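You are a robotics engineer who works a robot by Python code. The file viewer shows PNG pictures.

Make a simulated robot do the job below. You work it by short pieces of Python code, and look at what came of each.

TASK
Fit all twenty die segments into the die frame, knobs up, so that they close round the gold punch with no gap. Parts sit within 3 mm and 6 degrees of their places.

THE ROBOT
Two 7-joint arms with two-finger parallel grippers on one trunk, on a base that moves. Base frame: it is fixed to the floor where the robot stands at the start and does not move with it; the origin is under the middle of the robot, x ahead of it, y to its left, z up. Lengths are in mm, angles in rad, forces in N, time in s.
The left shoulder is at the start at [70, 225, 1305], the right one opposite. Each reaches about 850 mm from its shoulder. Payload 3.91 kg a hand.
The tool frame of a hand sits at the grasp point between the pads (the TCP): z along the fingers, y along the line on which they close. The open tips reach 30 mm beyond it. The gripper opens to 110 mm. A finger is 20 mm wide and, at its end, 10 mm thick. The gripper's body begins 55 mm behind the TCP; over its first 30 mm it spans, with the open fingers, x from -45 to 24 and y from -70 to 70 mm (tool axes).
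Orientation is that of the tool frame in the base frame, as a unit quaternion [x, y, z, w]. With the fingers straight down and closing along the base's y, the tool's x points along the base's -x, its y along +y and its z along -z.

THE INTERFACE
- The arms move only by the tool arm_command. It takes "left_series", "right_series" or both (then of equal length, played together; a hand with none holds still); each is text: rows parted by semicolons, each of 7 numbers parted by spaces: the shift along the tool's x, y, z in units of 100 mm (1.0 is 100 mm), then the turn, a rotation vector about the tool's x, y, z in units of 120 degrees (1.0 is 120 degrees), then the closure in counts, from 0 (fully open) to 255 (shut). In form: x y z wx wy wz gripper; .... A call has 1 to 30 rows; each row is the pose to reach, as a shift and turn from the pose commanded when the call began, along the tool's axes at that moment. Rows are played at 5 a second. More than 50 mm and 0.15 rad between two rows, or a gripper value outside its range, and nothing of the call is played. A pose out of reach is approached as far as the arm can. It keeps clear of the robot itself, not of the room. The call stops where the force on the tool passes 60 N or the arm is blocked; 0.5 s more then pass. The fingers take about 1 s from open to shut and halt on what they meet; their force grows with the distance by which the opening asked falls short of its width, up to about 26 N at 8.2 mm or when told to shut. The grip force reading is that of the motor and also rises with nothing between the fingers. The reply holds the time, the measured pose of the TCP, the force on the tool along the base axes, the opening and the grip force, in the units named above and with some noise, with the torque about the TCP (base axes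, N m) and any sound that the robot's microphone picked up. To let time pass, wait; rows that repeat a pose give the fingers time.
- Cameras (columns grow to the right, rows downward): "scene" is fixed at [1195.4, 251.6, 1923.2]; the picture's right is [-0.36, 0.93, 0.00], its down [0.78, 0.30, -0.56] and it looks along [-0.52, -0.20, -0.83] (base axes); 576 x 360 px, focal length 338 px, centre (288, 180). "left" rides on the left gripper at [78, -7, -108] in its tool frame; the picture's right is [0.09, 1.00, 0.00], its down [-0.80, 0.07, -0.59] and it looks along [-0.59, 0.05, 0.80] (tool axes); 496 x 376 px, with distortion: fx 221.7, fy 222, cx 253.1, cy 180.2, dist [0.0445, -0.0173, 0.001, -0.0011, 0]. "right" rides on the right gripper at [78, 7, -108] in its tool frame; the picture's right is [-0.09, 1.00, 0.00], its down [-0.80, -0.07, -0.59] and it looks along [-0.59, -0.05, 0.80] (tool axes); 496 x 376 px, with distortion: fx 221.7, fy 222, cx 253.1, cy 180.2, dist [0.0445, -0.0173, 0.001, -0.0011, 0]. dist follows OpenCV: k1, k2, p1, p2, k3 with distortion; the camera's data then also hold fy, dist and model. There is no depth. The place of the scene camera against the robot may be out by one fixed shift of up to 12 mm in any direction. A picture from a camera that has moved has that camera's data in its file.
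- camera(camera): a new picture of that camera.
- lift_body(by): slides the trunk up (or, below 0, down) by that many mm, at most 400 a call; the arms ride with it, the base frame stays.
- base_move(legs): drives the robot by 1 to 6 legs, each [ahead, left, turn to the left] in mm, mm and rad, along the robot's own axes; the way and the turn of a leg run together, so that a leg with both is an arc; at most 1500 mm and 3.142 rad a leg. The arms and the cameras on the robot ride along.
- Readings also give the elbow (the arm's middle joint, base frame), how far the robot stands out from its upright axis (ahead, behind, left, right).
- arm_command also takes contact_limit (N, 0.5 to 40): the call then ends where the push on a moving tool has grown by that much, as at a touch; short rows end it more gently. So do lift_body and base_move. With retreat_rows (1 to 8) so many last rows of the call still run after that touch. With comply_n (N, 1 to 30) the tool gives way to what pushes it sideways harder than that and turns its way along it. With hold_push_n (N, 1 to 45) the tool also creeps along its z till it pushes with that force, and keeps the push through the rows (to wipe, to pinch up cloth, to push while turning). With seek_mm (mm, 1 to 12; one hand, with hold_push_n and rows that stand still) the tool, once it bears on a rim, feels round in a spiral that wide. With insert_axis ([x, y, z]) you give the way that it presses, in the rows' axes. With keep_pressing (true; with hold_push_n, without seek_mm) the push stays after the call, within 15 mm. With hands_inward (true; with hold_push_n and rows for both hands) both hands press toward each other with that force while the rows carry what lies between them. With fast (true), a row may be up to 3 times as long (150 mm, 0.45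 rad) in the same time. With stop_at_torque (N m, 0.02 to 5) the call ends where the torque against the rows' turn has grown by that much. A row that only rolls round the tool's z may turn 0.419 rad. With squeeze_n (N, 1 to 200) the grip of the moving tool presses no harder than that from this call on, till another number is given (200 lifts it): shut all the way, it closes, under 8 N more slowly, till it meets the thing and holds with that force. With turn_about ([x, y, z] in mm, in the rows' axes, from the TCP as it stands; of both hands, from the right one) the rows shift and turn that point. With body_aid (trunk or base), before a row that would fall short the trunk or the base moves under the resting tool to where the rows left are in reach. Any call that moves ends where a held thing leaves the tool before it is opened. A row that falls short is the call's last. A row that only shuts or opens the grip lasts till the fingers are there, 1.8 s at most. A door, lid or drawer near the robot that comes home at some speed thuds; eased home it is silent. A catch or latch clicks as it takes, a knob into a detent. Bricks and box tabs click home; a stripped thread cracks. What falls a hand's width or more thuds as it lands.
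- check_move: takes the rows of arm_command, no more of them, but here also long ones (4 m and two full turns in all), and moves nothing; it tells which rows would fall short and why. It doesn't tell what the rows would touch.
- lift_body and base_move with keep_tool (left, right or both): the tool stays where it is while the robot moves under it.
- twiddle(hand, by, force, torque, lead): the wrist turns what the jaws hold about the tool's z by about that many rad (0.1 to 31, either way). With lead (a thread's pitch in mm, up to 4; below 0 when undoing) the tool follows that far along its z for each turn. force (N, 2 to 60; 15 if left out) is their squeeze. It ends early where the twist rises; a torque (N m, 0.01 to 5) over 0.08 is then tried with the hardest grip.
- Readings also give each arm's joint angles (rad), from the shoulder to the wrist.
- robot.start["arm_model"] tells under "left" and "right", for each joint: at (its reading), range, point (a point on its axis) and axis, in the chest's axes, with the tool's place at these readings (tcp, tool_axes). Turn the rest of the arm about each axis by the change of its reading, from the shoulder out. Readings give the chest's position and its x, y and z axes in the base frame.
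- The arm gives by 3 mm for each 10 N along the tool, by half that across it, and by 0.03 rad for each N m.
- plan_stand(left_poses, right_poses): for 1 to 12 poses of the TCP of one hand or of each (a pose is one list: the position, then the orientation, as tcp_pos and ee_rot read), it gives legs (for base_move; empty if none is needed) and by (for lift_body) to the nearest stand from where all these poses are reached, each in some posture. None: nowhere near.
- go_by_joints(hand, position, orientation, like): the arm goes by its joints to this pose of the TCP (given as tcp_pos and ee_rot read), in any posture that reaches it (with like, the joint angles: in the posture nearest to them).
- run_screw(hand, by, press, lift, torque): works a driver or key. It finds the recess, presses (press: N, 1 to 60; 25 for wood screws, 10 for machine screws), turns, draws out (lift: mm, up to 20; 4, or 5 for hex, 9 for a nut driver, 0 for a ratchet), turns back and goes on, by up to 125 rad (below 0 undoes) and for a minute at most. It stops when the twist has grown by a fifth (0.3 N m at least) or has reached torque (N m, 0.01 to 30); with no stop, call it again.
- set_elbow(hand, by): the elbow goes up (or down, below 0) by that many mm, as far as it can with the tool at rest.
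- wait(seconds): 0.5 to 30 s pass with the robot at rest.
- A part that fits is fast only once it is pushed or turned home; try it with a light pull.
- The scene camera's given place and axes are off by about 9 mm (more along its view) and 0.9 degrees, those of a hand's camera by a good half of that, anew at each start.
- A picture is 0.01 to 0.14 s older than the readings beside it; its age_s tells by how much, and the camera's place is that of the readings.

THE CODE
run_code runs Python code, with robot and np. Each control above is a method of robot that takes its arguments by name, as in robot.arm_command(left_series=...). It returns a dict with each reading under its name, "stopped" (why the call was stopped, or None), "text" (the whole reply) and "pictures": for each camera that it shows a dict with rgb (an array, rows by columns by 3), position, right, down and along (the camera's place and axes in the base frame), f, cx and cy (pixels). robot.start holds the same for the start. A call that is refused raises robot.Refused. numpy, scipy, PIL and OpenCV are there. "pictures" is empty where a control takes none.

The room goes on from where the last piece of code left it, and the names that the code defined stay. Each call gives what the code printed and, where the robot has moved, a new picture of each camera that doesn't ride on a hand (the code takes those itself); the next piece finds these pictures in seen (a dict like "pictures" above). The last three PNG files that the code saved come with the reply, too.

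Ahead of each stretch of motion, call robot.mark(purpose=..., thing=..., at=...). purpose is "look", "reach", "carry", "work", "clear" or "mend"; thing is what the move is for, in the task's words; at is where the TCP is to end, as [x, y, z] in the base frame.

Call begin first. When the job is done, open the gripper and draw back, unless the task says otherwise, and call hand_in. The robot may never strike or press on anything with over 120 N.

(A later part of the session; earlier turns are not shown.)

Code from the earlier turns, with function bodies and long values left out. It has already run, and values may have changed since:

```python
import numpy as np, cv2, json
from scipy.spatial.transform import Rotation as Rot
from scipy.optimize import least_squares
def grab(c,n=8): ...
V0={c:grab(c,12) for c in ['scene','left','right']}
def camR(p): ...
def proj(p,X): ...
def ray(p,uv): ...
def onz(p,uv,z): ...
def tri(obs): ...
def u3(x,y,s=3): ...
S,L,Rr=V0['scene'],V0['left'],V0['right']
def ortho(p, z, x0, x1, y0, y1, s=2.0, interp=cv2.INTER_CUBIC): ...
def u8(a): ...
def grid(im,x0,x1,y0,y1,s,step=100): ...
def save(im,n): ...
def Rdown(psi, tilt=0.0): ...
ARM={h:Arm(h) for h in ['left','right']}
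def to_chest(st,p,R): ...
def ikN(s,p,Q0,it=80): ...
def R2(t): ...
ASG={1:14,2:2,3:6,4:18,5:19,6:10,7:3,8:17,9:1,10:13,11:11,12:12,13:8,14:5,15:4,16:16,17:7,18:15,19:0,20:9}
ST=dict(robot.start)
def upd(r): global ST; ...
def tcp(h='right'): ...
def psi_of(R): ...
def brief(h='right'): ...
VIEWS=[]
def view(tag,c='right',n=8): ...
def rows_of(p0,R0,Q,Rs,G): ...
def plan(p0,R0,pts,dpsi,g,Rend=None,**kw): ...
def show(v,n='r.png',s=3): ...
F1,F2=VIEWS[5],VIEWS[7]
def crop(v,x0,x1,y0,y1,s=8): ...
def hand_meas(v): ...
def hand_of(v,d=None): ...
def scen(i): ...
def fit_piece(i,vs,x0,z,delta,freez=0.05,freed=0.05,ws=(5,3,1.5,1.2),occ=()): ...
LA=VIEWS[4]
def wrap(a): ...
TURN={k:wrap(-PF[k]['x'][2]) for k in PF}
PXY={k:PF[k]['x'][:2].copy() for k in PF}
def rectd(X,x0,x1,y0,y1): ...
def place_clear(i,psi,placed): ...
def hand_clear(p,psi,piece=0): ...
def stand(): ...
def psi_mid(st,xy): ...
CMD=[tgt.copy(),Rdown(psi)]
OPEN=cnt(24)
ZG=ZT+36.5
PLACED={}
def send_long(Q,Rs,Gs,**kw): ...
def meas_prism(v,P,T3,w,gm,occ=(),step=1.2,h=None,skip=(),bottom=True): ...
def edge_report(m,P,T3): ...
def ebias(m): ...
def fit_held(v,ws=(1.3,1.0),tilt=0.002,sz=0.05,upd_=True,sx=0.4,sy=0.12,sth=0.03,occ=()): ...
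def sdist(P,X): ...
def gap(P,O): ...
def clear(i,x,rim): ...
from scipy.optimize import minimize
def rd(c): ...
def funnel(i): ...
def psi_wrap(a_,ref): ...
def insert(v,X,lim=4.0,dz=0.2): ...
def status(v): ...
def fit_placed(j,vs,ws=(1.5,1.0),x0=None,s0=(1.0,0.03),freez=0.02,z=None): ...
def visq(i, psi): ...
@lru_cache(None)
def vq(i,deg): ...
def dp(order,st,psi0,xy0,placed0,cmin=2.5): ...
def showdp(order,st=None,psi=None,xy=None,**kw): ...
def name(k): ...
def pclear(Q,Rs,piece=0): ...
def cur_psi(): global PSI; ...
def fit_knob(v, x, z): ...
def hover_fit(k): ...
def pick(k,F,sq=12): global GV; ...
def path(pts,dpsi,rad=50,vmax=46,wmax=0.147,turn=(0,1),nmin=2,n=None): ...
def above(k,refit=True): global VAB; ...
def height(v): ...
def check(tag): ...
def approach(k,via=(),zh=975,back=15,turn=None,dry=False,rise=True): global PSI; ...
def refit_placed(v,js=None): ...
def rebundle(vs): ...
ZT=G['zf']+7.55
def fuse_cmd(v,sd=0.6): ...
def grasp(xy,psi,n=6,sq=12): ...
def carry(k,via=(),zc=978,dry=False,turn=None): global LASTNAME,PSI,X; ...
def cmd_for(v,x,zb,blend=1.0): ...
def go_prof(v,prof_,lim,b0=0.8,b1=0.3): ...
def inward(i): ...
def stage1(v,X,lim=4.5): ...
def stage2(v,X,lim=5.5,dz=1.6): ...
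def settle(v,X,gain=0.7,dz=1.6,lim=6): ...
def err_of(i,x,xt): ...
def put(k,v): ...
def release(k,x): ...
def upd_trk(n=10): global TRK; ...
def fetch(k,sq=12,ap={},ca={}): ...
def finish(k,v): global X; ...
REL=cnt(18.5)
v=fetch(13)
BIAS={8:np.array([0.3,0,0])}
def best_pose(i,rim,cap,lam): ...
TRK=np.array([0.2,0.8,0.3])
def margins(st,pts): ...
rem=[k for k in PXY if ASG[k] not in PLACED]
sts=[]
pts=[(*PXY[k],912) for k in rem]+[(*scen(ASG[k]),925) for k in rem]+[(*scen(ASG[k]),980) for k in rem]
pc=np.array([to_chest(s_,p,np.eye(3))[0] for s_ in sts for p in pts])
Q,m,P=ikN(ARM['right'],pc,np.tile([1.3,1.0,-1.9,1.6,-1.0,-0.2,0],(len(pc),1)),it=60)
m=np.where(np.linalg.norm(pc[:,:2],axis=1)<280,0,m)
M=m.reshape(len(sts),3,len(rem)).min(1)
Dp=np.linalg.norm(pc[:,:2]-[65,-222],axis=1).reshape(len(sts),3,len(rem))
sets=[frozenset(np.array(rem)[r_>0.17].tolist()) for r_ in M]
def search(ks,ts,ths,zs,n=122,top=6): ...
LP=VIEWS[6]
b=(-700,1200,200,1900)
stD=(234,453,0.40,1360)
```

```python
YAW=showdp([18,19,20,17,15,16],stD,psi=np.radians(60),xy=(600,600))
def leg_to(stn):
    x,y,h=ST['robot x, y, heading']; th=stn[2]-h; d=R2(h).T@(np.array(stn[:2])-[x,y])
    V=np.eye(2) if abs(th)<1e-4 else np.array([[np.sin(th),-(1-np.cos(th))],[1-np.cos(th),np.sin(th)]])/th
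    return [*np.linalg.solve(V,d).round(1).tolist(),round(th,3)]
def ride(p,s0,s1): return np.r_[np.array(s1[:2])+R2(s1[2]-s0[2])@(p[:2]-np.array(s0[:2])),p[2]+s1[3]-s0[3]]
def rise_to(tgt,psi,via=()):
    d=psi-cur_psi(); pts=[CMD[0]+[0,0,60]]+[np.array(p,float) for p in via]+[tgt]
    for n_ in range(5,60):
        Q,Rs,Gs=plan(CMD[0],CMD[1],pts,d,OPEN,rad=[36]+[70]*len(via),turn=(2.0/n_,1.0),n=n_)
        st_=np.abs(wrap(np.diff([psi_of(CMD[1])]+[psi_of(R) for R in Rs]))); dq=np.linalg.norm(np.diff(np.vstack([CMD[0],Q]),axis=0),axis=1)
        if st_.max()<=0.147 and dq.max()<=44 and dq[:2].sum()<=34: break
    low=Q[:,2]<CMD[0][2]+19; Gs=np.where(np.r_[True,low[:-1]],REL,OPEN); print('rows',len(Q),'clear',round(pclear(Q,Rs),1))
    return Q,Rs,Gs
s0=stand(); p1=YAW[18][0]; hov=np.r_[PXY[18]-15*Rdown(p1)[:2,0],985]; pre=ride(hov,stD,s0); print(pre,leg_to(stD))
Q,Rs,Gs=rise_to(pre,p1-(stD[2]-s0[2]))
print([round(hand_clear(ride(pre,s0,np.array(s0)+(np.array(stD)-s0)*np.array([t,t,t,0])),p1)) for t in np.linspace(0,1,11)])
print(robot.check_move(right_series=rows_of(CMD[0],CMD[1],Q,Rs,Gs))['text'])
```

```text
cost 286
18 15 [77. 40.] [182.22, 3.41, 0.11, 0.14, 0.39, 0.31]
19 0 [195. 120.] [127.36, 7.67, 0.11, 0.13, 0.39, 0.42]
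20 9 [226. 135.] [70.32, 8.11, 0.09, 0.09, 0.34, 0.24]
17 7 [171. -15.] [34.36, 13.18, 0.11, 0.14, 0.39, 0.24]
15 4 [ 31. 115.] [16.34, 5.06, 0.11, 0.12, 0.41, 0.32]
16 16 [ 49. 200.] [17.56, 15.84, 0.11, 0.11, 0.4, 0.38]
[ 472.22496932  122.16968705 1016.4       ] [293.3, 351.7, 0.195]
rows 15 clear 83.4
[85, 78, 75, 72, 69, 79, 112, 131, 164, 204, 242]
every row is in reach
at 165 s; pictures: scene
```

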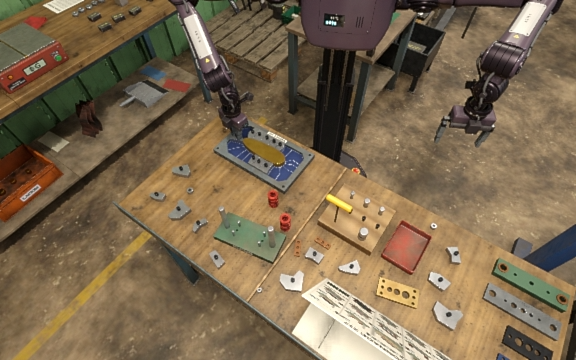

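```python
robot.mark(purpose='reach',thing=name(18),at=[*PXY[18].round().tolist(),913])
send_long(Q,Rs,Gs); PSI=p1-(stD[2]-s0[2]); brief()
r=upd(robot.lift_body(by=round(stD[3]-s0[3]))); brief()
h0=ST['robot x, y, heading'][2]
r=upd(robot.base_move(legs=[leg_to(stD)])); print(r['text'])
def recmd():
    global PSI
    v=view('base'); p,R=hand_meas(v); d=wrap(psi_of(R)-psi_of(CMD[1])); CMD[0]=p-TRK*[0,0,1]; CMD[1]=Rot.from_euler('z',d).as_matrix()@CMD[1]; PSI=PSI+d; print('cmd',np.round(CMD[0],1),np.degrees(PSI))
recmd(); TRK=np.array([0,0,0.3])
v,F=hover_fit(18); show(v,'r.png',2)
```

```text
t 169.2 stopped None tcp [ 472.1  122.8 1017.5] psi 65.5 lean [ 0.0022 -0.0034] F [0.2, -0.8, 0.4] gap 24.3 gf 0.0 q [ 1.54  0.18 -1.9   1.62 -1.24 -0.05  2.07] chest z 1393.0
t 170.3 stopped None tcp [472.  122.  986.9] psi 65.5 lean [ 0.0022 -0.0034] F [0.3, -0.1, -0.2] gap 24.3 gf 0.0 q [ 1.53  0.18 -1.9   1.61 -1.24 -0.06  2.06] chest z 1365.5
time: 173.2
left_tcp_pos: [449.2, 955.9, 1098.9]
left_ee_rot: [-0.199, 0.98, 0.001, -0.001]
left_ft_force: [0.0, -0.2, -0.2]
left_wrist_torque: [-0.02, 0.01, -0.03]
left_finger_gap: 109.8
left_gripper_force: 0.1
left_joint angles: [2.278, 1.346, -2.361, 1.995, -1.422, 0.089, 2.166]
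left_elbow: [162.4, 979.8, 1404.9]
right_tcp_pos: [621.0, 620.5, 986.1]
right_ee_rot: [-0.621, 0.784, -0.001, 0.0]
right_ft_force: [0.4, 0.4, 0.0]
right_wrist_torque: [0.03, -0.01, -0.01]
right_finger_gap: 24.3
right_gripper_force: 0.1
right_joint angles: [1.531, 0.183, -1.895, 1.614, -1.241, -0.059, 2.059]
right_elbow: [675.5, 351.4, 1344.7]
trunk travel left (down, up): [-860.0, 80.0]
robot x, y, heading: [238.2, 449.0, 0.398]
stands out: [480.0, 265.0, 588.0, 326.0]
chest position: [238.8, 453.0, 1365.7]
chest axes: [[0.9205, 0.3908, -0.0029], [-0.3908, 0.9205, -0.0004], [0.0025, 0.0015, 1.0]]
cmd [621.6 620.7 985.5] 76.73669717878302
Traceback (most recent call last):
  File "code61", line 11, in <module>
    v,F=hover_fit(18); show(v,'r.png',2)
        ~~~~~~~~~^^^^
  File "code39", line 52, in hover_fit
    kn=fit_knob(v,F['x'],ZT)
  File "code39", line 43, in fit_knob
    pts=np.array(pts); s=least_squares(lambda q:np.r_[rob((np.linalg.norm(pts-q[:2],axis=1)-q[2])/0.3),(q[2]-6.4)/0.1],np.r_[kn,6.4]); return s.x[:2]-kn,len(pts)
                         ~~~~~~~~~~~~~^^^^^^^^^^^^^^^^^^^^^^^^^^^^^^^^^^^^^^^^^^^^^^^^^^^^^^^^^^^^^^^^^^^^^^^^^^^^^^^^^^^^^^^^^^^^^^^
  File "code39", line 43, in <lambda>
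    pts=np.array(pts); s=least_squares(lambda q:np.r_[rob((np.linalg.norm(pts-q[:2],axis=1)-q[2])/0.3),(q[2]-6.4)/0.1],np.r_[kn,6.4]); return s.x[:2]-kn,len(pts)
                                                                          ~~~^~~~~~
ValueError: operands could not be broadcast together with shapes (0,) (2,)
at 173 s; pictures: scene
```

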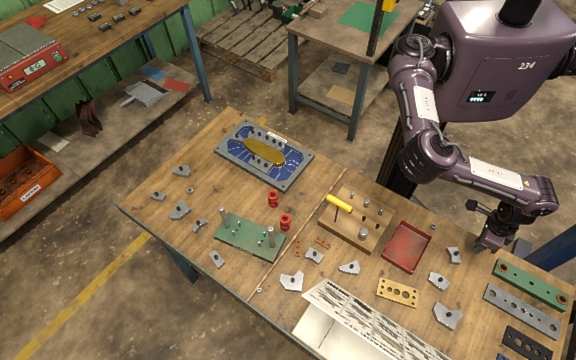

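```python
v=VIEWS[-1]; print(v['tag'],v['position'],v['pos_raw'],hand_of(v)[0]); show(v,'r.png',3)
save(grid(ortho(v,ZT,520,720,500,720,s=4),520,720,500,720,4,50),'h.png')
```

```text
hov18 [ 596.12623328  546.52463218 1094.28219968] [ 597.4  546.8 1094.2] [621.64354906 620.73775499 986.12309451]
at 173 s; pictures: r.png, h.png
```

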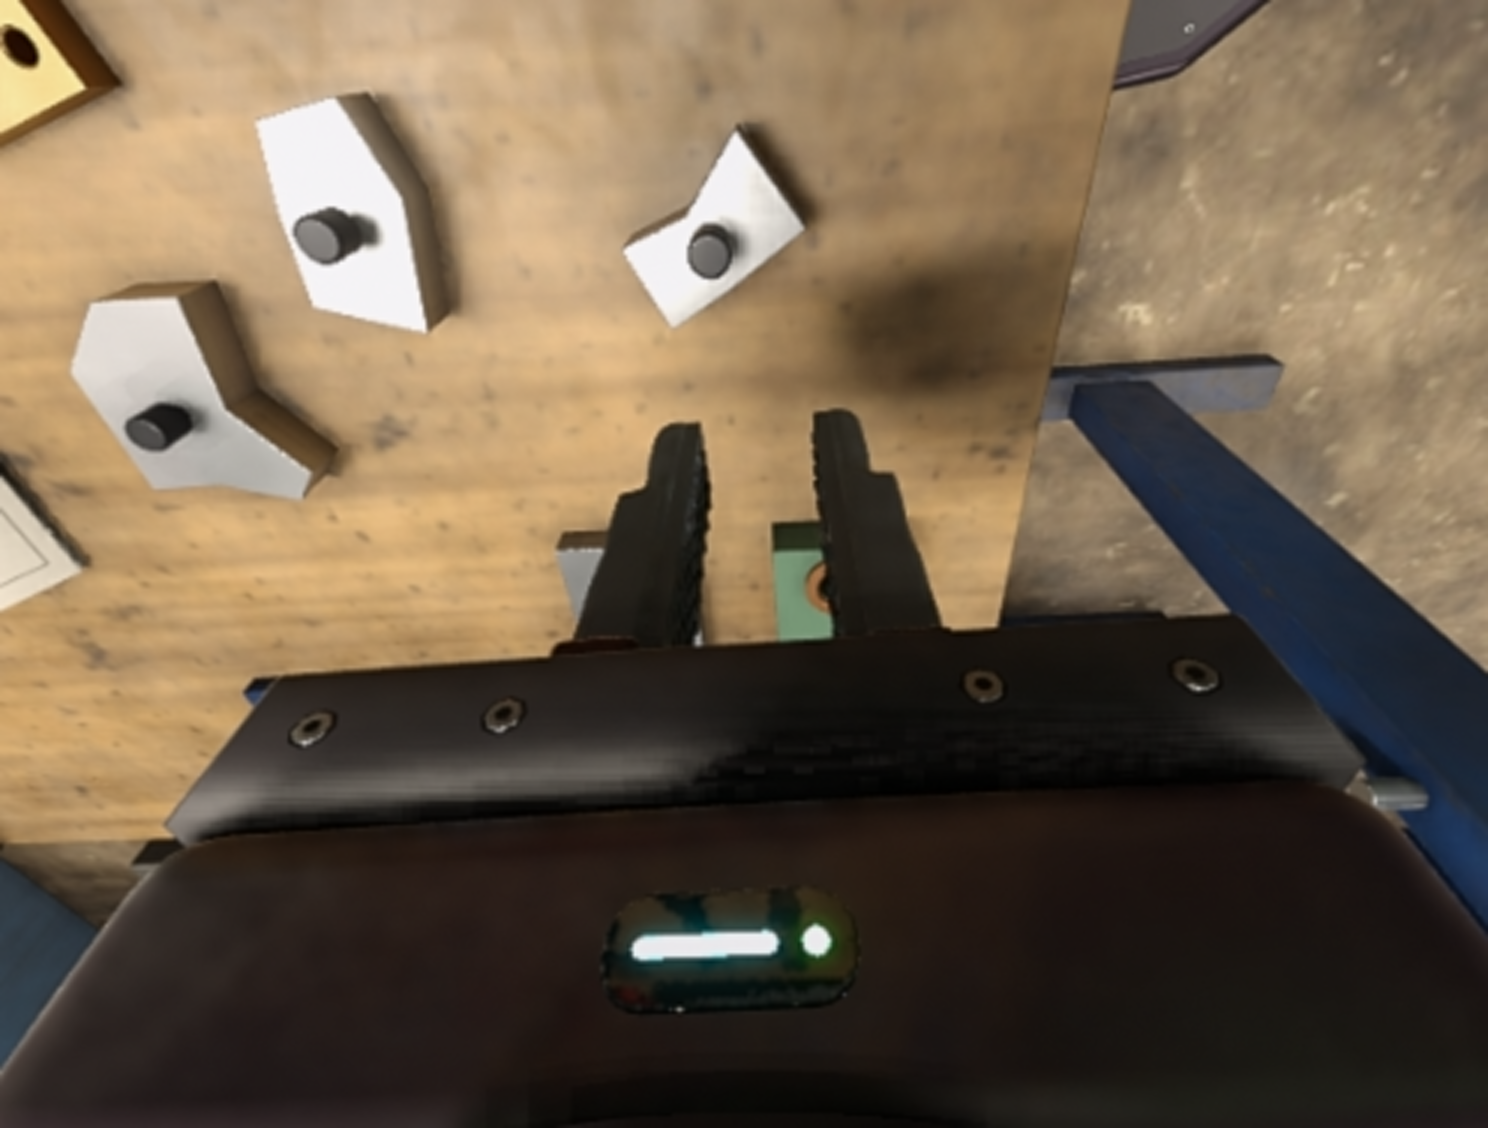

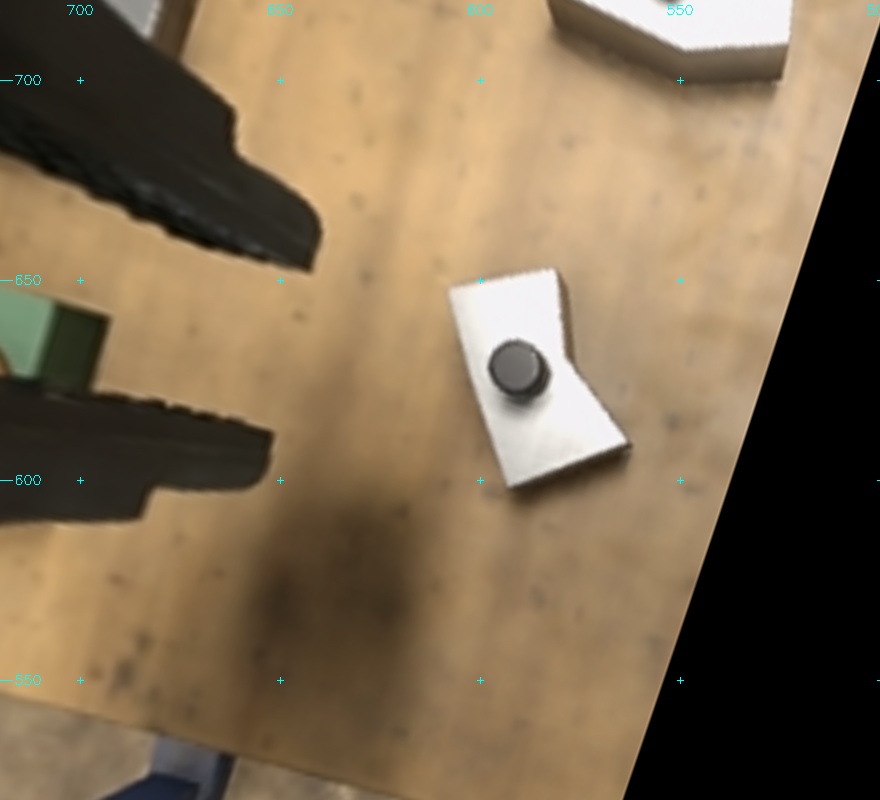

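```python
hv=VIEWS[-1]
Fs={}
for k,xy in ((18,(625,587)),(19,(729,552)),(20,(826,586))):
    Fs[k]=fit_piece(ASG[k],[hv],np.r_[xy,-TURN[k]],ZT,0.3,ws=(8,6,4,2,1.3),freed=0.3); print(k,np.round(Fs[k]['x'],2),Fs[k]['inl'],PXY[k])
print('left cam, park',onz(LP,[u3(537,432,2)],ZT+16).round(1),' A',onz(LA,[u3(874,293,2)],ZT+16).round(1))
# knob tops in the first scene picture
KP={1:(656,373),2:(579,448),3:(544,505),6:(616,577),7:(645,617),9:(708,548),10:(755,579),11:(882,627),12:(940,549),13:(984,504),4:(470,581),5:(536,625),8:(594,668),14:(648,771),15:(944,761),16:(879,840),17:(1056,799),18:(1369,760),19:(1321,838),20:(1346,942)}
def dark_c(k):
    u=u3(*KP[k]); x0,y0=int(round(u[0])),int(round(u[1])); im=S['rgb'][y0-4:y0+5,x0-4:x0+5].mean(2); w=np.maximum(0,75-im); yy,xx=np.mgrid[-4:5,-4:5]
    return np.array([x0+(w*xx).sum()/w.sum(),y0+(w*yy).sum()/w.sum()])
known={k:PXY[k] for k in (2,3,6,7,9,10,11,12,13,4,5,8)}; known[1]=np.array([379.3,-373.8])
def solveS(known):
    Xk=np.array([[*known[k],ZT+11] for k in known]); U=np.array([dark_c(k) for k in known]); R0_=camR(S)
    def mk(x):
        c=dict(S); c['position']=S['position']+x[:3]; c['right'],c['down'],c['along']=(Rot.from_rotvec(x[3:]).as_matrix()@R0_).T; return c
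    s=least_squares(lambda x:np.r_[(proj(mk(x),Xk)-U).ravel()/0.3,x[:3]/10,x[3:]/0.012],np.zeros(6),x_scale=[1,1,1,.001,.001,.001]); print('scene cam',np.round(s.x,4),np.abs(s.fun[:-6]).mean()*0.3); return mk(s.x)
S2=solveS(known)
for k in (14,15,16,17,18,19,20): print(k,onz(S2,[dark_c(k)],ZT+11)[0,:2].round(1),PXY[k].round(1))
known.update({k:Fs[k]['x'][:2] for k in Fs}); S3=solveS(known)
for k in (14,15,16,17,18,19,20): print(k,onz(S3,[dark_c(k)],ZT+11)[0,:2].round(1))
```

```text
18 [6.2576e+02 5.8781e+02 6.2000e-01 8.7656e+02 4.7000e-01] 0.974025974025974 [618.11318656 608.28355792]
19 [7.2820e+02 5.5058e+02 1.2700e+00 8.7656e+02 4.0000e-01] 1.0 [724.21686799 572.07497427]
20 [8.2286e+02 5.8281e+02 1.5700e+00 8.7655e+02 3.3000e-01] 0.9823008849557522 [820.15727093 607.47729618]
left cam, park [[621.8 595.5 892.6]]  A [[619.7 603.1 892.6]]
scene cam [-5.08420e+00 -9.55690e+00 -1.27012e+01 -1.14000e-02  2.70000e-03
 -1.63000e-02] 0.0773937127202056
14 [ 896.3 -121.2] [ 907.7 -106.3]
15 [778.4 170.3] [783.8 183.3]
16 [884.5 132.7] [888.7 147.8]
17 [780.5 289.9] [781.5 305.9]
18 [626.5 590.4] [618.1 608.3]
19 [729.3 553.2] [724.2 572.1]
20 [824.  586.1] [820.2 607.5]
scene cam [-6.28470e+00 -6.86210e+00 -1.71872e+01 -1.42000e-02  3.80000e-03
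 -1.44000e-02] 0.1035484473218622
14 [ 895.5 -120.8]
15 [777.8 169.6]
16 [883.5 132.4]
17 [779.7 288.8]
18 [626.2 587.6]
19 [728.6 550.7]
20 [822.8 583.6]
at 173 s; pictures: none, as the robot has not moved
```

```python
for k in (14,15,16,17): PXY[k]=onz(S3,[dark_c(k)],ZT+11)[0,:2]
for k in Fs: PXY[k]=Fs[k]['x'][:2].copy(); TURN[k]=psi_wrap(-Fs[k]['x'][2],TURN[k])
# calibrate the left view LA on knob tops
LK={6:(126,125),5:(94,205),7:(198,189),8:(187,247),9:(215,80),10:(294,131),11:(451,188),12:(508,66),15:(517,313),16:(471,367),17:(601,335),18:(874,293),19:(795,351)}
Xk=np.array([[*PXY[k],ZT+14] for k in LK]); U=np.array([u3(*LK[k],2) for k in LK]); R0_=camR(LA)
def mkL(x):
    c=dict(LA); c['position']=LA['position']+x[:3]; c['right'],c['down'],c['along']=(Rot.from_rotvec(x[3:]).as_matrix()@R0_).T; return c
s=least_squares(lambda x:np.r_[(proj(mkL(x),Xk)-U).ravel()/0.4,x[:3]/4,x[3:]/0.006],np.zeros(6),x_scale=[1,1,1,.001,.001,.001]); LA2=mkL(s.x); print(np.round(s.x,4),np.abs(s.fun[:-6]).mean()*0.4)
save(crop(LA,240,400,110,240,9),'c.png'); save(crop(S,285,460,185,360,8),'k.png')
H11=[w for w in VIEWS if w['tag']=='hov11'][0]
print('T',tri([(S3,u3(985,592)),(LA2,u3(555,259,2))]),tri([(S3,u3(1053,628)),(LA2,u3(623,299,2))]))
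print('pillars',tri([(S3,u3(812,686)),(LA2,u3(392,348,2))]),tri([(S3,u3(665,626)),(LA2,u3(222,299,2)),(F1,u3(10,828)),(H11,u3(12,637,2))]))
print('springs',tri([(S3,u3(819,581)),(LA2,u3(372,161,2)),(H11,u3(262,200,2))]),tri([(S3,u3(855,652)),(LA2,u3(428,247,2))]))
```

```text
[ 2.0769e+00  1.9533e+00 -7.6169e+00 -1.1200e-02 -4.3000e-03 -8.2000e-03] 0.21619349215393524
T (array([ 643.96123403,  163.12971927, 1018.62365096]), [array([-0.,  0.]), array([0.1, 0. ])]) (array([ 662.83659867,  238.63620315, 1021.04139569]), [array([-0.1,  0. ]), array([0.1, 0. ])])
pillars (array([ 795.9410312 ,   32.70036376, 1004.40652989]), [array([-0.2, -0.1]), array([0.2, 0. ])]) (array([ 783.60127916, -133.8758289 , 1003.70589241]), [array([-0.1, -0.2]), array([ 1.6, -0.3]), array([-2.5,  0.4]), array([-0.7,  0.1])])
springs (array([635.80177702, -26.25207979, 924.02348715]), [array([0.3, 0.1]), array([-0.5, -0.2]), array([-0.2,  0.3])]) (array([707.47237385,  43.3802513 , 924.86074819]), [array([0., 0.]), array([-0., -0.])])
at 173 s; pictures: c.png, k.png
```

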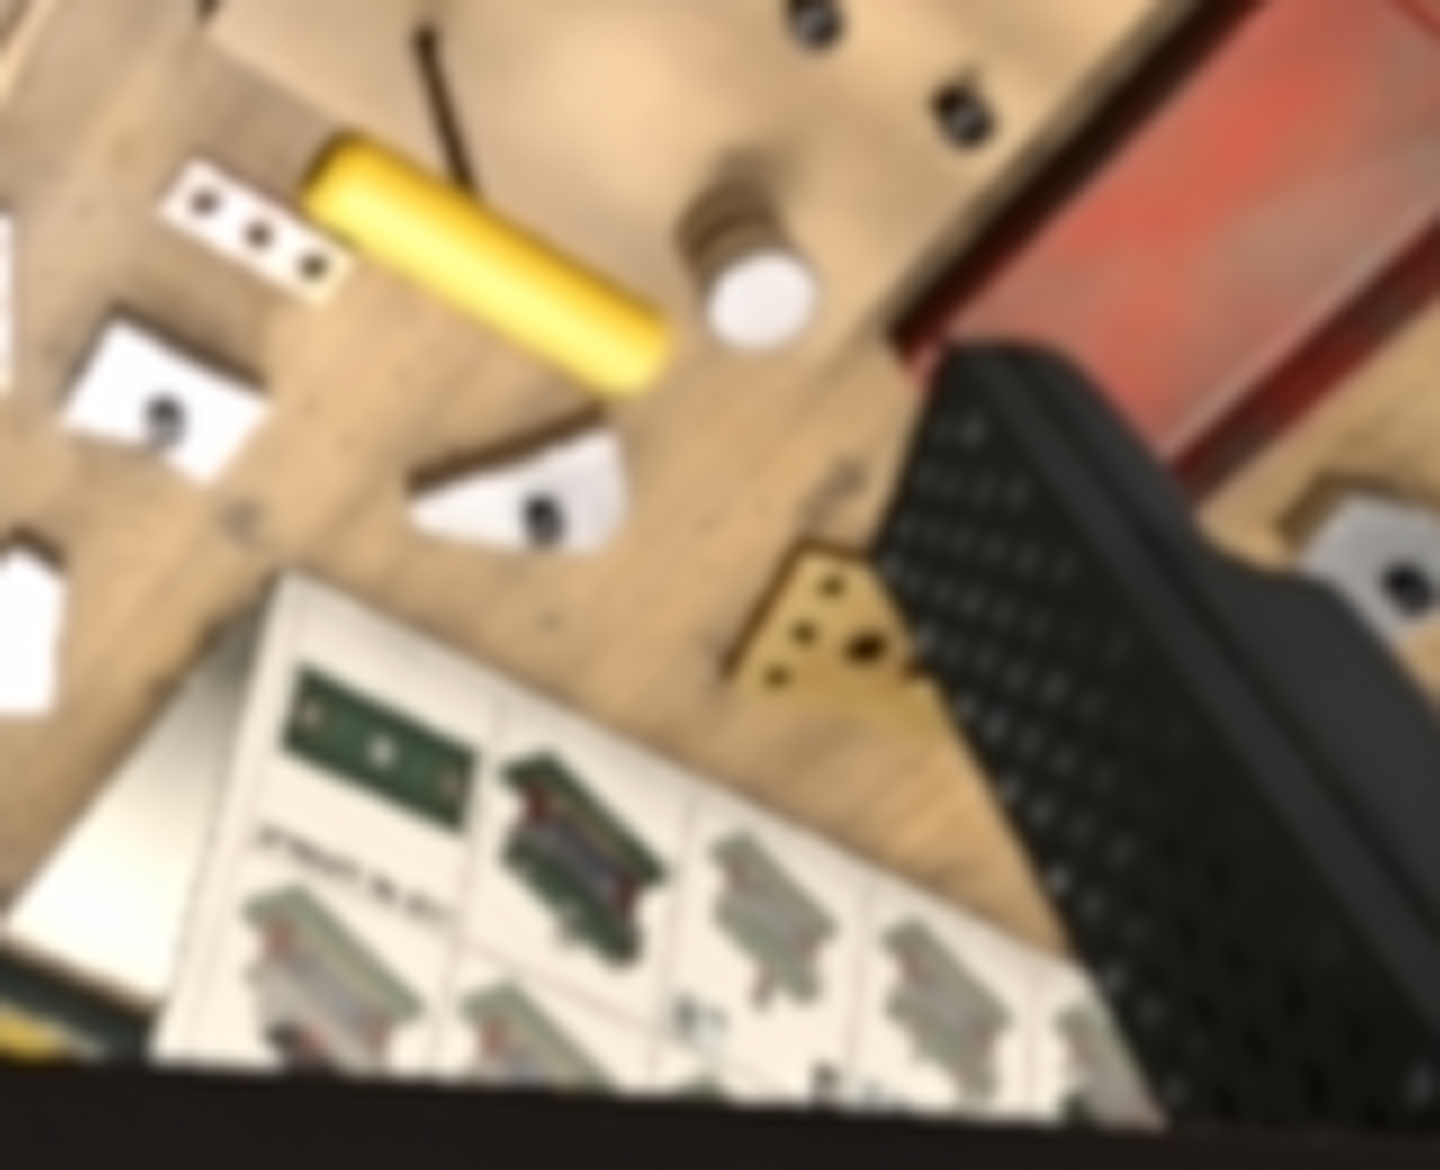

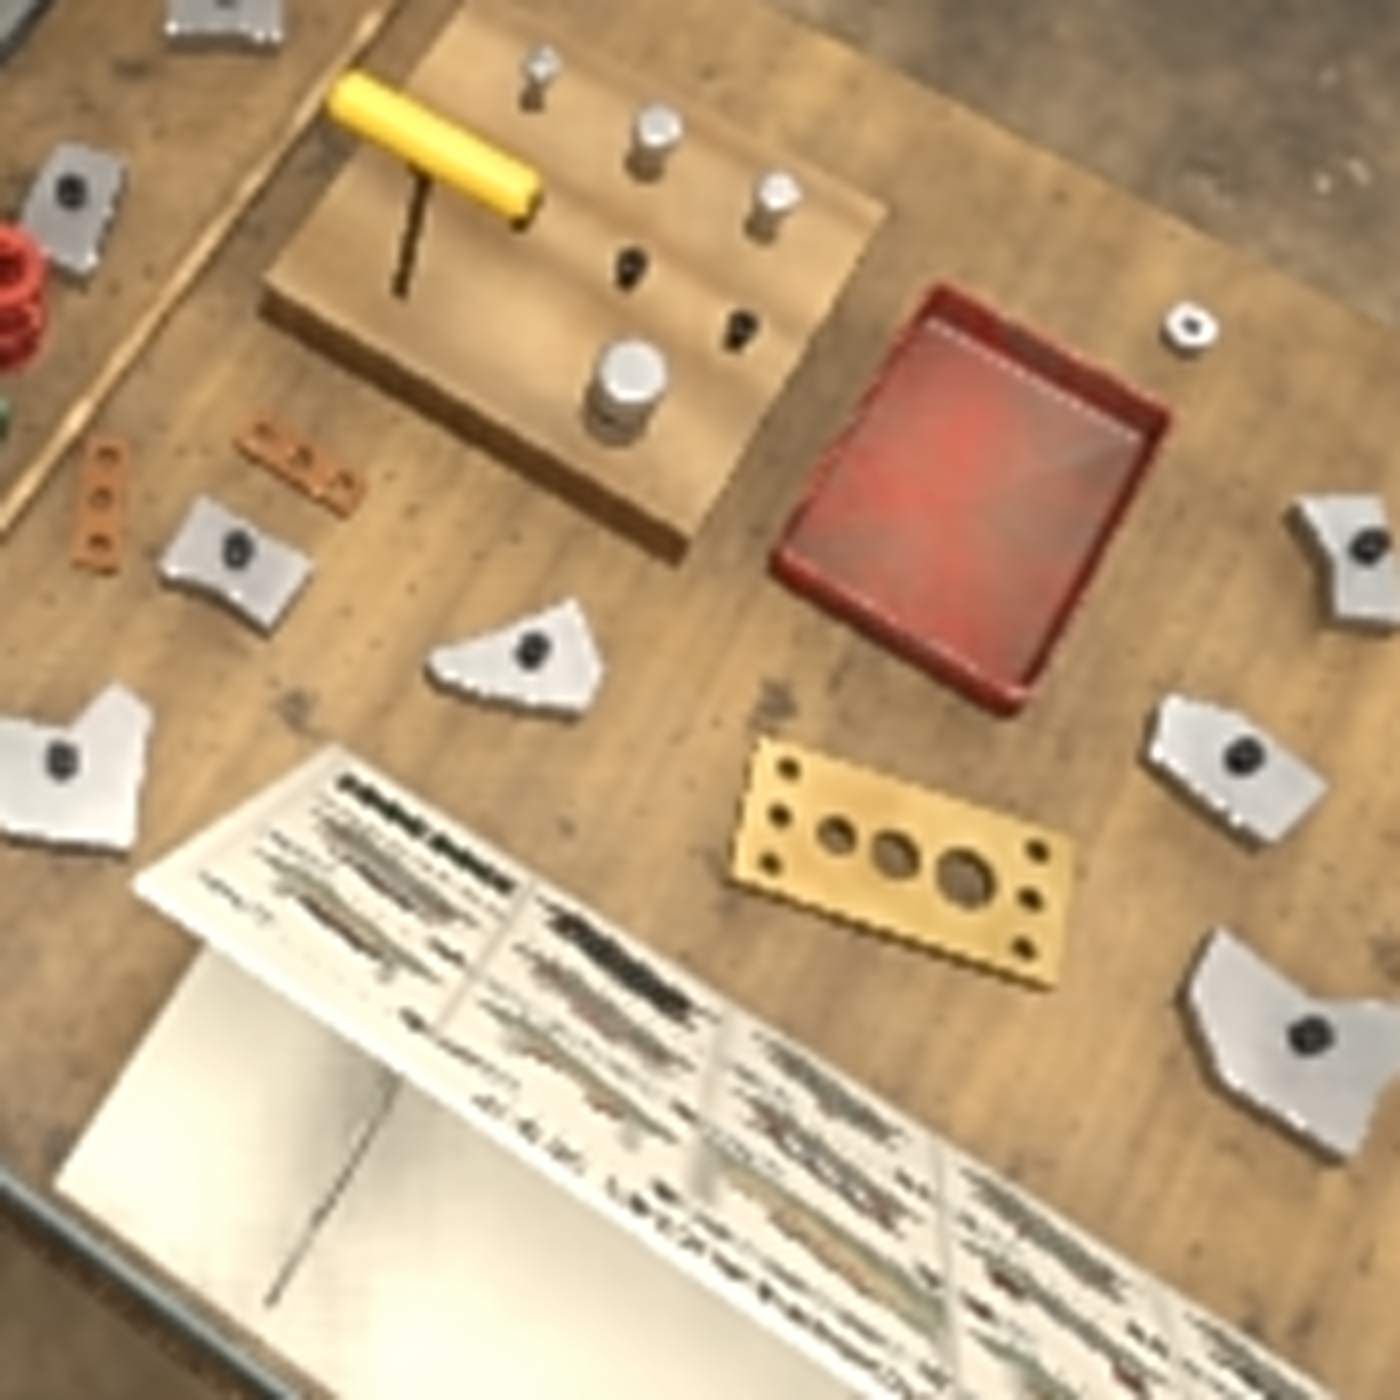

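```python
cS=lambda x,y:np.array([285+(x+.5)/8-.5,185+(y+.5)/8-.5]); cL=lambda x,y:np.array([240+(x+.5)/9-.5,110+(y+.5)/9-.5])
B0,e_=tri([(S3,cS(333,742)),(LA2,cL(285,570))]); print(B0,e_)
B1=onz(S3,[cS(1320,1400)],B0[2])[0]; td=(B1-B0)/np.linalg.norm(B1-B0); print(td)
d_=ray(S3,[cS(132,885)])[0]; T0=S3['position']+d_*((B0-S3['position'])@td)/(d_@td); print('top corner',T0)
d_=ray(LA2,[cL(152,1050)])[0]; T1=LA2['position']+d_*((B0-LA2['position'])@td)/(d_@td); print('edge point',T1,(T1-B0)/np.linalg.norm(T1-B0),(T0-B0)/np.linalg.norm(T0-B0),np.linalg.norm(T0-B0))
print('far bottom corner',onz(hv,[u3(83,568)],B0[2]))
print('big punch',tri([(S3,cS(633,372)),(LA2,cL(762,300))]),'others',[onz(S3,[cS(*p)],935)[0].round() for p in ((542,65),(658,127),(778,192))])
```

```text
[833.27115735 226.04462897 868.66050508] [array([-0.2, -0. ]), array([0.2, 0. ])]
[0.2606411  0.96543577 0.        ]
top corner [ 974.58447221  187.89392133 1105.37999723]
edge point [ 912.85274302  204.55979004 1008.59902528] [ 0.48999857 -0.13228613  0.8616274 ] [ 0.50774003 -0.13707584  0.85053529] 278.3182484419609
far bottom corner [[926.28096842 627.93452406 868.66050508]]
big punch (array([676.33892517, 295.57550908, 937.4391422 ]), [array([-0.2,  0. ]), array([ 0.2, -0. ])]) others [array([548., 228., 935.]), array([562., 280., 935.]), array([576., 333., 935.])]
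at 173 s; pictures: none, as the robot has not moved
```

```python
TALL=[((796,33),10,1006),((784,-134),10,1006)]+[((643+21*t,160+82*t),11,1032) for t in np.linspace(0,1,6)]+[((636,-26),17,926),((707,43),17,926),((676,296),14,939),((548,228),8,937),((562,280),10,937),((576,333),10,937)]
for u in np.linspace(0,1,12):
    for t in list(range(0,60,12))+list(range(60,421,30)):
        p=B0+(T0-B0)*u+t*np.array([.245,.97,0]); TALL.append(((p[0],p[1]),3,p[2]+10))
TA=np.array([[*a_,b_,c_] for a_,b_,c_ in TALL])
def hand_clear(p,psi,piece=0):
    R=Rdown(psi)[:2,:2]; X_=(TA[:,:2]-p[:2])@R; d=999
    for box,zb in (((-48,26,-72,72),p[2]+55),((-50,40,-75,75),p[2]+85),((30,108,-25,38),p[2]+75),((-12,12,-32,32),p[2]-33)):
        d=min(d,np.hypot(np.maximum(0,rectd(X_,*box)-TA[:,2]),np.maximum(0,zb-TA[:,3])).min())
    return d
YAW=showdp([18,19,20,17,15,16],stand(),psi=cur_psi())
F=Fs[18]; F['kn']=fit_knob(hv,F['x'],ZT)[0]; print(F['kn'],np.degrees(cur_psi()))
```

```text
Traceback (most recent call last):
  File "code66", line 12, in <module>
    YAW=showdp([18,19,20,17,15,16],stand(),psi=cur_psi())
  File "code38", line 48, in showdp
    tot,out=dp(order,st or stand(),PSI if psi is None else psi,CMD[0][:2] if xy is None else xy,list(PLACED),**kw); print('cost',round(tot))
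            ~~^^^^^^^^^^^^^^^^^^^^^^^^^^^^^^^^^^^^^^^^^^^^^^^^^^^^^^^^^^^^^^^^^^^^^^^^^^^^^^^^^^^^^^^^^^^^^^^^^^^^
  File "code38", line 40, in dp
    C=pc[:,None]+np.maximum(np.abs(S_[None,:,0]-prev[:,None])/0.125,(np.linalg.norm(PXY[k]-pxy)+60)/36)+0.5*np.abs(S_[None,:,0]-prev[:,None])+S_[None,:,2]
                                   ~~^^^^^^^^^^
IndexError: too many indices for array: array is 1-dimensional, but 2 were indexed
at 173 s; pictures: none, as the robot has not moved
```

```python
for k in (20,17,15,16,14):
    print(k,PXY[k].round(),'mid',np.degrees(psi_mid(stand(),PXY[k])[0]).round(),np.degrees(psi_mid(stand(),scen(ASG[k]))[0]).round(),'turn',np.degrees(TURN[k]).round())
    print('  grasp',[(d,round(hand_clear(np.r_[PXY[k],912],np.radians(d)))) for d in range(-30,330,15)])
    print('  hover',[(d,round(hand_clear(np.r_[PXY[k]-15*Rdown(np.radians(d))[:2,0],975],np.radians(d)))) for d in range(-30,330,15)])
```

```text
20 [823. 583.] mid 158.0 42.0 turn -90.0
  grasp [(-30, 72), (-15, 82), (0, 74), (15, 62), (30, 55), (45, 55), (60, 58), (75, 63), (90, 61), (105, 62), (120, 60), (135, 49), (150, 44), (165, 45), (180, 41), (195, 42), (210, 49), (225, 61), (240, 62), (255, 63), (270, 60), (285, 54), (300, 55), (315, 62)]
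  hover [(-30, 84), (-15, 91), (0, 85), (15, 80), (30, 79), (45, 79), (60, 81), (75, 86), (90, 88), (105, 91), (120, 97), (135, 93), (150, 90), (165, 91), (180, 86), (195, 86), (210, 92), (225, 92), (240, 88), (255, 87), (270, 82), (285, 79), (300, 79), (315, 80)]
17 [780. 289.] mid 143.0 36.0 turn 174.0
  grasp [(-30, 33), (-15, 39), (0, 12), (15, 5), (30, 5), (45, 2), (60, 24), (75, 32), (90, 30), (105, 31), (120, 28), (135, 25), (150, 21), (165, 23), (180, 17), (195, 20), (210, 27), (225, 29), (240, 29), (255, 24), (270, 30), (285, 30), (300, 31), (315, 30)]
  hover [(-30, 54), (-15, 43), (0, 27), (15, 27), (30, 27), (45, 22), (60, 33), (75, 53), (90, 45), (105, 41), (120, 41), (135, 32), (150, 19), (165, 26), (180, 42), (195, 50), (210, 50), (225, 41), (240, 25), (255, 19), (270, 33), (285, 41), (300, 41), (315, 45)]
15 [778. 170.] mid 126.0 78.0 turn 84.0
  grasp [(-30, 7), (-15, 9), (0, 3), (15, 6), (30, 14), (45, 32), (60, 35), (75, 24), (90, 19), (105, 19), (120, 14), (135, 35), (150, 40), (165, 41), (180, 15), (195, 15), (210, 12), (225, 17), (240, 31), (255, 40), (270, 35), (285, 33), (300, 28), (315, 13)]
  hover [(-30, 28), (-15, 30), (0, 26), (15, 25), (30, 30), (45, 44), (60, 45), (75, 45), (90, 32), (105, 24), (120, 22), (135, 26), (150, 38), (165, 54), (180, 40), (195, 28), (210, 22), (225, 24), (240, 31), (255, 45), (270, 45), (285, 49), (300, 39), (315, 30)]
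16 [884. 132.] mid 113.0 95.0 turn 151.0
  grasp [(-30, 0), (-15, 0), (0, 0), (15, 0), (30, 0), (45, 7), (60, 12), (75, 13), (90, 7), (105, 0), (120, 0), (135, 0), (150, 0), (165, 0), (180, 0), (195, 2), (210, 0), (225, 0), (240, 0), (255, 0), (270, 0), (285, 1), (300, 0), (315, 0)]
  hover [(-30, 5), (-15, 0), (0, 0), (15, 1), (30, 3), (45, 11), (60, 14), (75, 9), (90, 0), (105, 0), (120, 1), (135, 2), (150, 5), (165, 8), (180, 26), (195, 8), (210, 0), (225, 0), (240, 0), (255, 0), (270, 12), (285, 16), (300, 10), (315, 8)]
14 [ 896. -121.] mid 109.0 70.0 turn -82.0
  grasp [(-30, 32), (-15, 7), (0, 0), (15, 0), (30, 0), (45, 22), (60, 21), (75, 19), (90, 27), (105, 26), (120, 18), (135, 14), (150, 30), (165, 44), (180, 52), (195, 51), (210, 43), (225, 28), (240, 13), (255, 19), (270, 27), (285, 26), (300, 19), (315, 22)]
  hover [(-30, 55), (-15, 45), (0, 45), (15, 45), (30, 44), (45, 49), (60, 55), (75, 42), (90, 38), (105, 38), (120, 32), (135, 25), (150, 29), (165, 39), (180, 45), (195, 45), (210, 39), (225, 28), (240, 25), (255, 33), (270, 38), (285, 38), (300, 43), (315, 56)]
at 173 s; pictures: none, as the robot has not moved
```

```python
sc=grab('scene',6); Snow=dict(S3); Snow['rgb']=sc['rgb']
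def overlay(Sv,p,R,s=14,h=42):
    c=proj(Sv,p+R@[0,0,-80]); x0,y0=int(c[0])-h,max(0,int(c[1])-h); im=u8(255*(np.clip(crop(Sv,x0,min(576,x0+2*h),y0,y0+2*h,s),0,255)/255)**0.6)
    for (xa,xb,ya,yb),za,zb,col in (((-45,24,-70,70),-55,-85,(0,255,0)),((-50,40,-75,75),-85,-135,(255,0,0)),((30,108,-25,38),-75,-135,(0,255,255))):
        V=np.array([[x,y,z] for z in(za,zb) for x,y in((xa,ya),(xb,ya),(xb,yb),(xa,yb))],float); q=((proj(Sv,V@R.T+p)-[x0,y0]+.5)*s).astype(int)
        for a_,b_ in [(i,(i+1)%4) for i in range(4)]+[(4+i,4+(i+1)%4) for i in range(4)]+[(i,i+4) for i in range(4)]: cv2.line(im,tuple(q[a_]),tuple(q[b_]),col,1)
    return im
save(np.hstack([overlay(S3,*V0['left']['tcp'],s=10),overlay(Snow,*tcp('right'),s=10)]),'k.png')
```

```text
at 173 s; pictures: k.png
```

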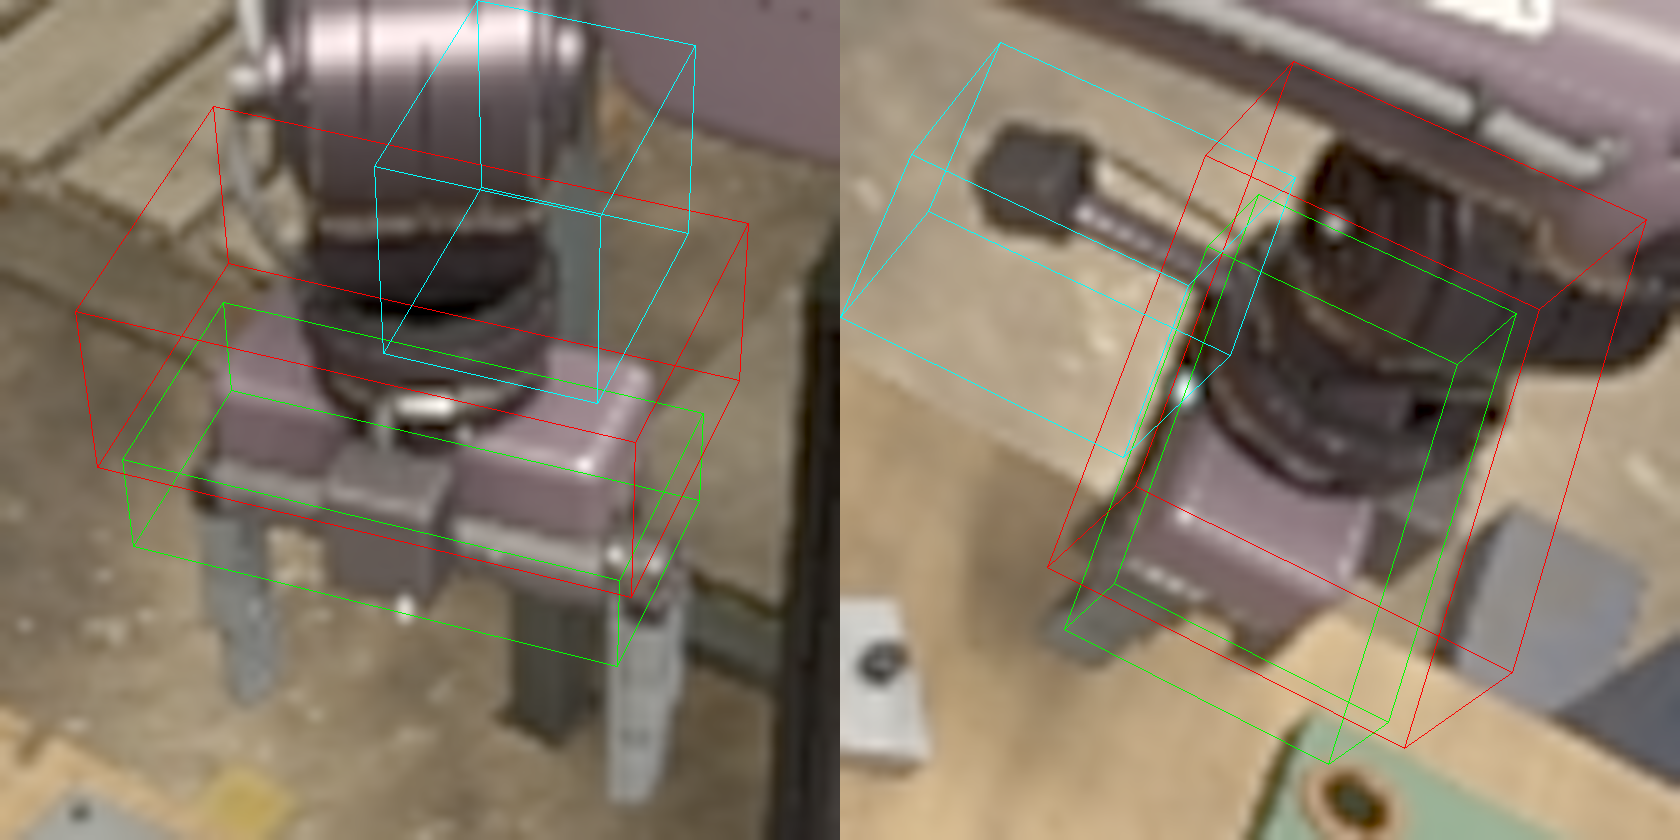

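```python
import inspect
def dp(order,st,psi0,xy0,placed0,cmin=2.5,hmin=11):
    A=np.arange(-140,420,5); placed=list(placed0); back=[]; prev=np.array([psi0]); pc=np.array([0.]); pxy=np.array(xy0)
    for k in order:
        i=ASG[k]; m1,g1=psi_mid(st,PXY[k]); m2,g2=psi_mid(st,scen(i)); S_=[]
        for dg in A:
            p2=np.radians(dg)
            if abs(p2-m2)>2.55: continue
            c2=place_clear(i,p2,placed)
            if c2<cmin: continue
            q=vq(i,int(dg%360))
            for t in (TURN[k],TURN[k]-np.sign(TURN[k])*2*np.pi):
                p1=p2-t
                if abs(p1-m1)>2.55 or abs(t)>3.7: continue
                c1=min(hand_clear(np.r_[PXY[k],912],p1),hand_clear(np.r_[PXY[k]-15*Rdown(p1)[:2,0],975],p1))
                if c1<hmin: continue
                S_.append((p1,p2,max(abs(t)/0.125,(np.linalg.norm(PXY[k]-scen(i))+100)/36)+max(0,5-c2)*1.5+max(0,30-c1)*0.4+30*q[0]+25*q[1],c1,c2,*q))
        S_=np.array(S_)
        C=pc[:,None]+np.maximum(np.abs(S_[None,:,0]-prev[:,None])/0.125,(np.linalg.norm(PXY[k]-pxy)+60)/36*(len(back)>0 or np.linalg.norm(PXY[k]-pxy)>60))+0.5*np.abs(S_[None,:,0]-prev[:,None])+S_[None,:,2]
        back.append((k,S_,C.argmin(0),g1,g2)); pc=C.min(0); prev=S_[:,1]; pxy=scen(i); placed.append(i)
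    j=pc.argmin(); tot=pc[j]; out=[]
    for k,S_,b_,g1,g2 in back[::-1]: out.append((k,*S_[j],g1,g2)); j=b_[j]
    return tot,out[::-1]
YAW=showdp([18,19,20,17,15,16],stand(),psi=cur_psi())
F=Fs[18]; F['kn']=fit_knob(hv,F['x'],ZT)[0]; print(F['kn'],np.degrees(cur_psi()))
# is the whole round trip in reach from here?
p1,p2=YAW[18]; g=np.r_[F['x'][:2],ZG]
def dry_trip(legs):
    p,R=CMD; Qs=[];RR=[]
    for pts,d,n in legs:
        Q,Rs,Gs=plan(p,R,pts,d,100,n=n); Qs+=list(Q); RR+=Rs; p,R=Q[-1],Rs[-1]
    return robot.check_move(right_series=rows_of(CMD[0],CMD[1],Qs,RR,[100]*len(Qs)))['text']
print(dry_trip([([g],p1-cur_psi(),3),([g+[0,0,80],(480,350,1000),(440,100,990),np.r_[scen(15),980],np.r_[scen(15),924]],p2-p1,27)]))
```

```text
cost 286
18 15 [80. 45.] [150.13, 3.53, 0.11, 0.14, 0.4, 0.29]
19 0 [193. 120.] [112.49, 7.67, 0.11, 0.13, 0.39, 0.44]
20 9 [225. 135.] [61.24, 8.11, 0.09, 0.09, 0.35, 0.22]
17 7 [216.  30.] [31.76, 7.86, 0.11, 0.14, 0.4, 0.25]
15 4 [ 36. 120.] [23.52, 3.48, 0.11, 0.12, 0.43, 0.29]
16 16 [ 54. 205.] [13.46, 16.89, 0.11, 0.11, 0.41, 0.36]
[ 0.11032744 -0.04723588] 76.73669717878302
right hand would fall short: row 14, 15, 16, 17, 18, 19, 20, 21, 22, 23, 24, 25, 26, 27, 28, 29, 30 (row 14: joint 4, 5 at its end (1 is at the shoulder); short by 20.0 mm and 0.017 rad; another posture of the arm reaches the last pose; with body_aid the robot looks for a place from which the rows are in reach)
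at 173 s; pictures: scene
```

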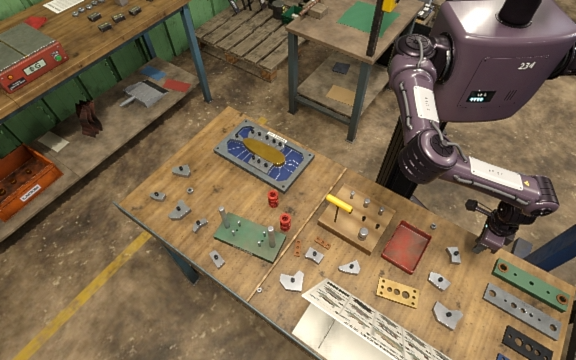

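```python
def prof(n,a=None,b=None):
    a=min(0.25,3.0/n) if a is None else a; b=min(0.3,4.5/n) if b is None else b
    t=np.linspace(0,1,2001); v=np.minimum(1,np.minimum(t/a+0.12,(1-t)/b+0.06)); s=np.r_[0,np.cumsum(v[1:]+v[:-1])]; s/=s[-1]
    return np.interp(np.arange(1,n+1)/n,t,s)
for via in ([(670,350,1108),(650,110,1108)],[(690,350,1108),(670,110,1108)],[(720,350,1108),(700,110,1108)]):
    print(via,dry_trip([([g],p1-cur_psi(),3),([g+[0,0,70]]+via+[np.r_[scen(15),990],np.r_[scen(15),924]],p2-p1,27)]))
```

```text
[(670, 350, 1108), (650, 110, 1108)] right hand would fall short: row 15, 16, 17, 18, 19, 20, 21, 22, 23, 24, 25, 26, 27, 28, 29, 30 (row 15: joint 3, 5 at its end (1 is at the shoulder); short by 26.0 mm and 0.017 rad; another posture of the arm reaches the last pose; with body_aid the robot looks for a place from which the rows are in reach)
[(690, 350, 1108), (670, 110, 1108)] right hand would fall short: row 15, 16, 17, 18, 19, 20, 21, 22, 23, 24, 25, 26, 27, 28, 29, 30 (row 15: joint 3, 5 at its end (1 is at the shoulder); short by 22.0 mm and 0.017 rad; another posture of the arm reaches the last pose; with body_aid the robot looks for a place from which the rows are in reach)
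[(720, 350, 1108), (700, 110, 1108)] right hand would fall short: row 15, 16, 17, 18, 19, 20, 21, 22, 23, 24, 25, 26, 27, 28, 29, 30 (row 15: joint 3, 5 at its end (1 is at the shoulder); short by 11.0 mm and 0.0 rad; another posture of the arm reaches the last pose; with body_aid the robot looks for a place from which the rows are in reach)
at 173 s; pictures: scene
```

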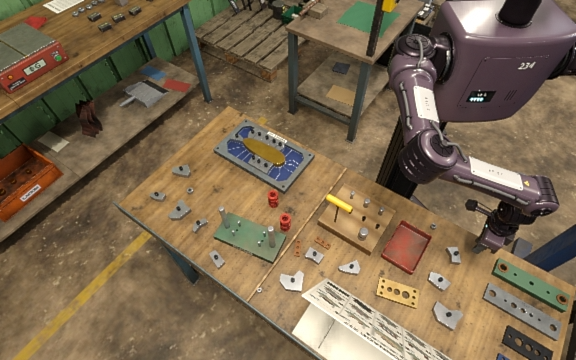

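```python
for z in (1000,1010):
    via=[(735,380,z),(752,150,z),(640,10,z)]
    print(z,dry_trip([([g],p1-cur_psi(),3),([g+[0,0,80]]+via+[np.r_[scen(15),985],np.r_[scen(15),924]],p2-p1,27)]))
    for kk in (19,20):
        gg=np.r_[PXY[kk],ZG]; print(kk,dry_trip([([gg+[0,0,60],gg],0,5),([gg+[0,0,80]]+via+[np.r_[scen(ASG[kk]),985],np.r_[scen(ASG[kk]),924]],0,25)]))
```

```text
1000 every row is in reach
19 every row is in reach
20 every row is in reach
1010 every row is in reach
19 every row is in reach
20 every row is in reach
at 173 s; pictures: scene
```

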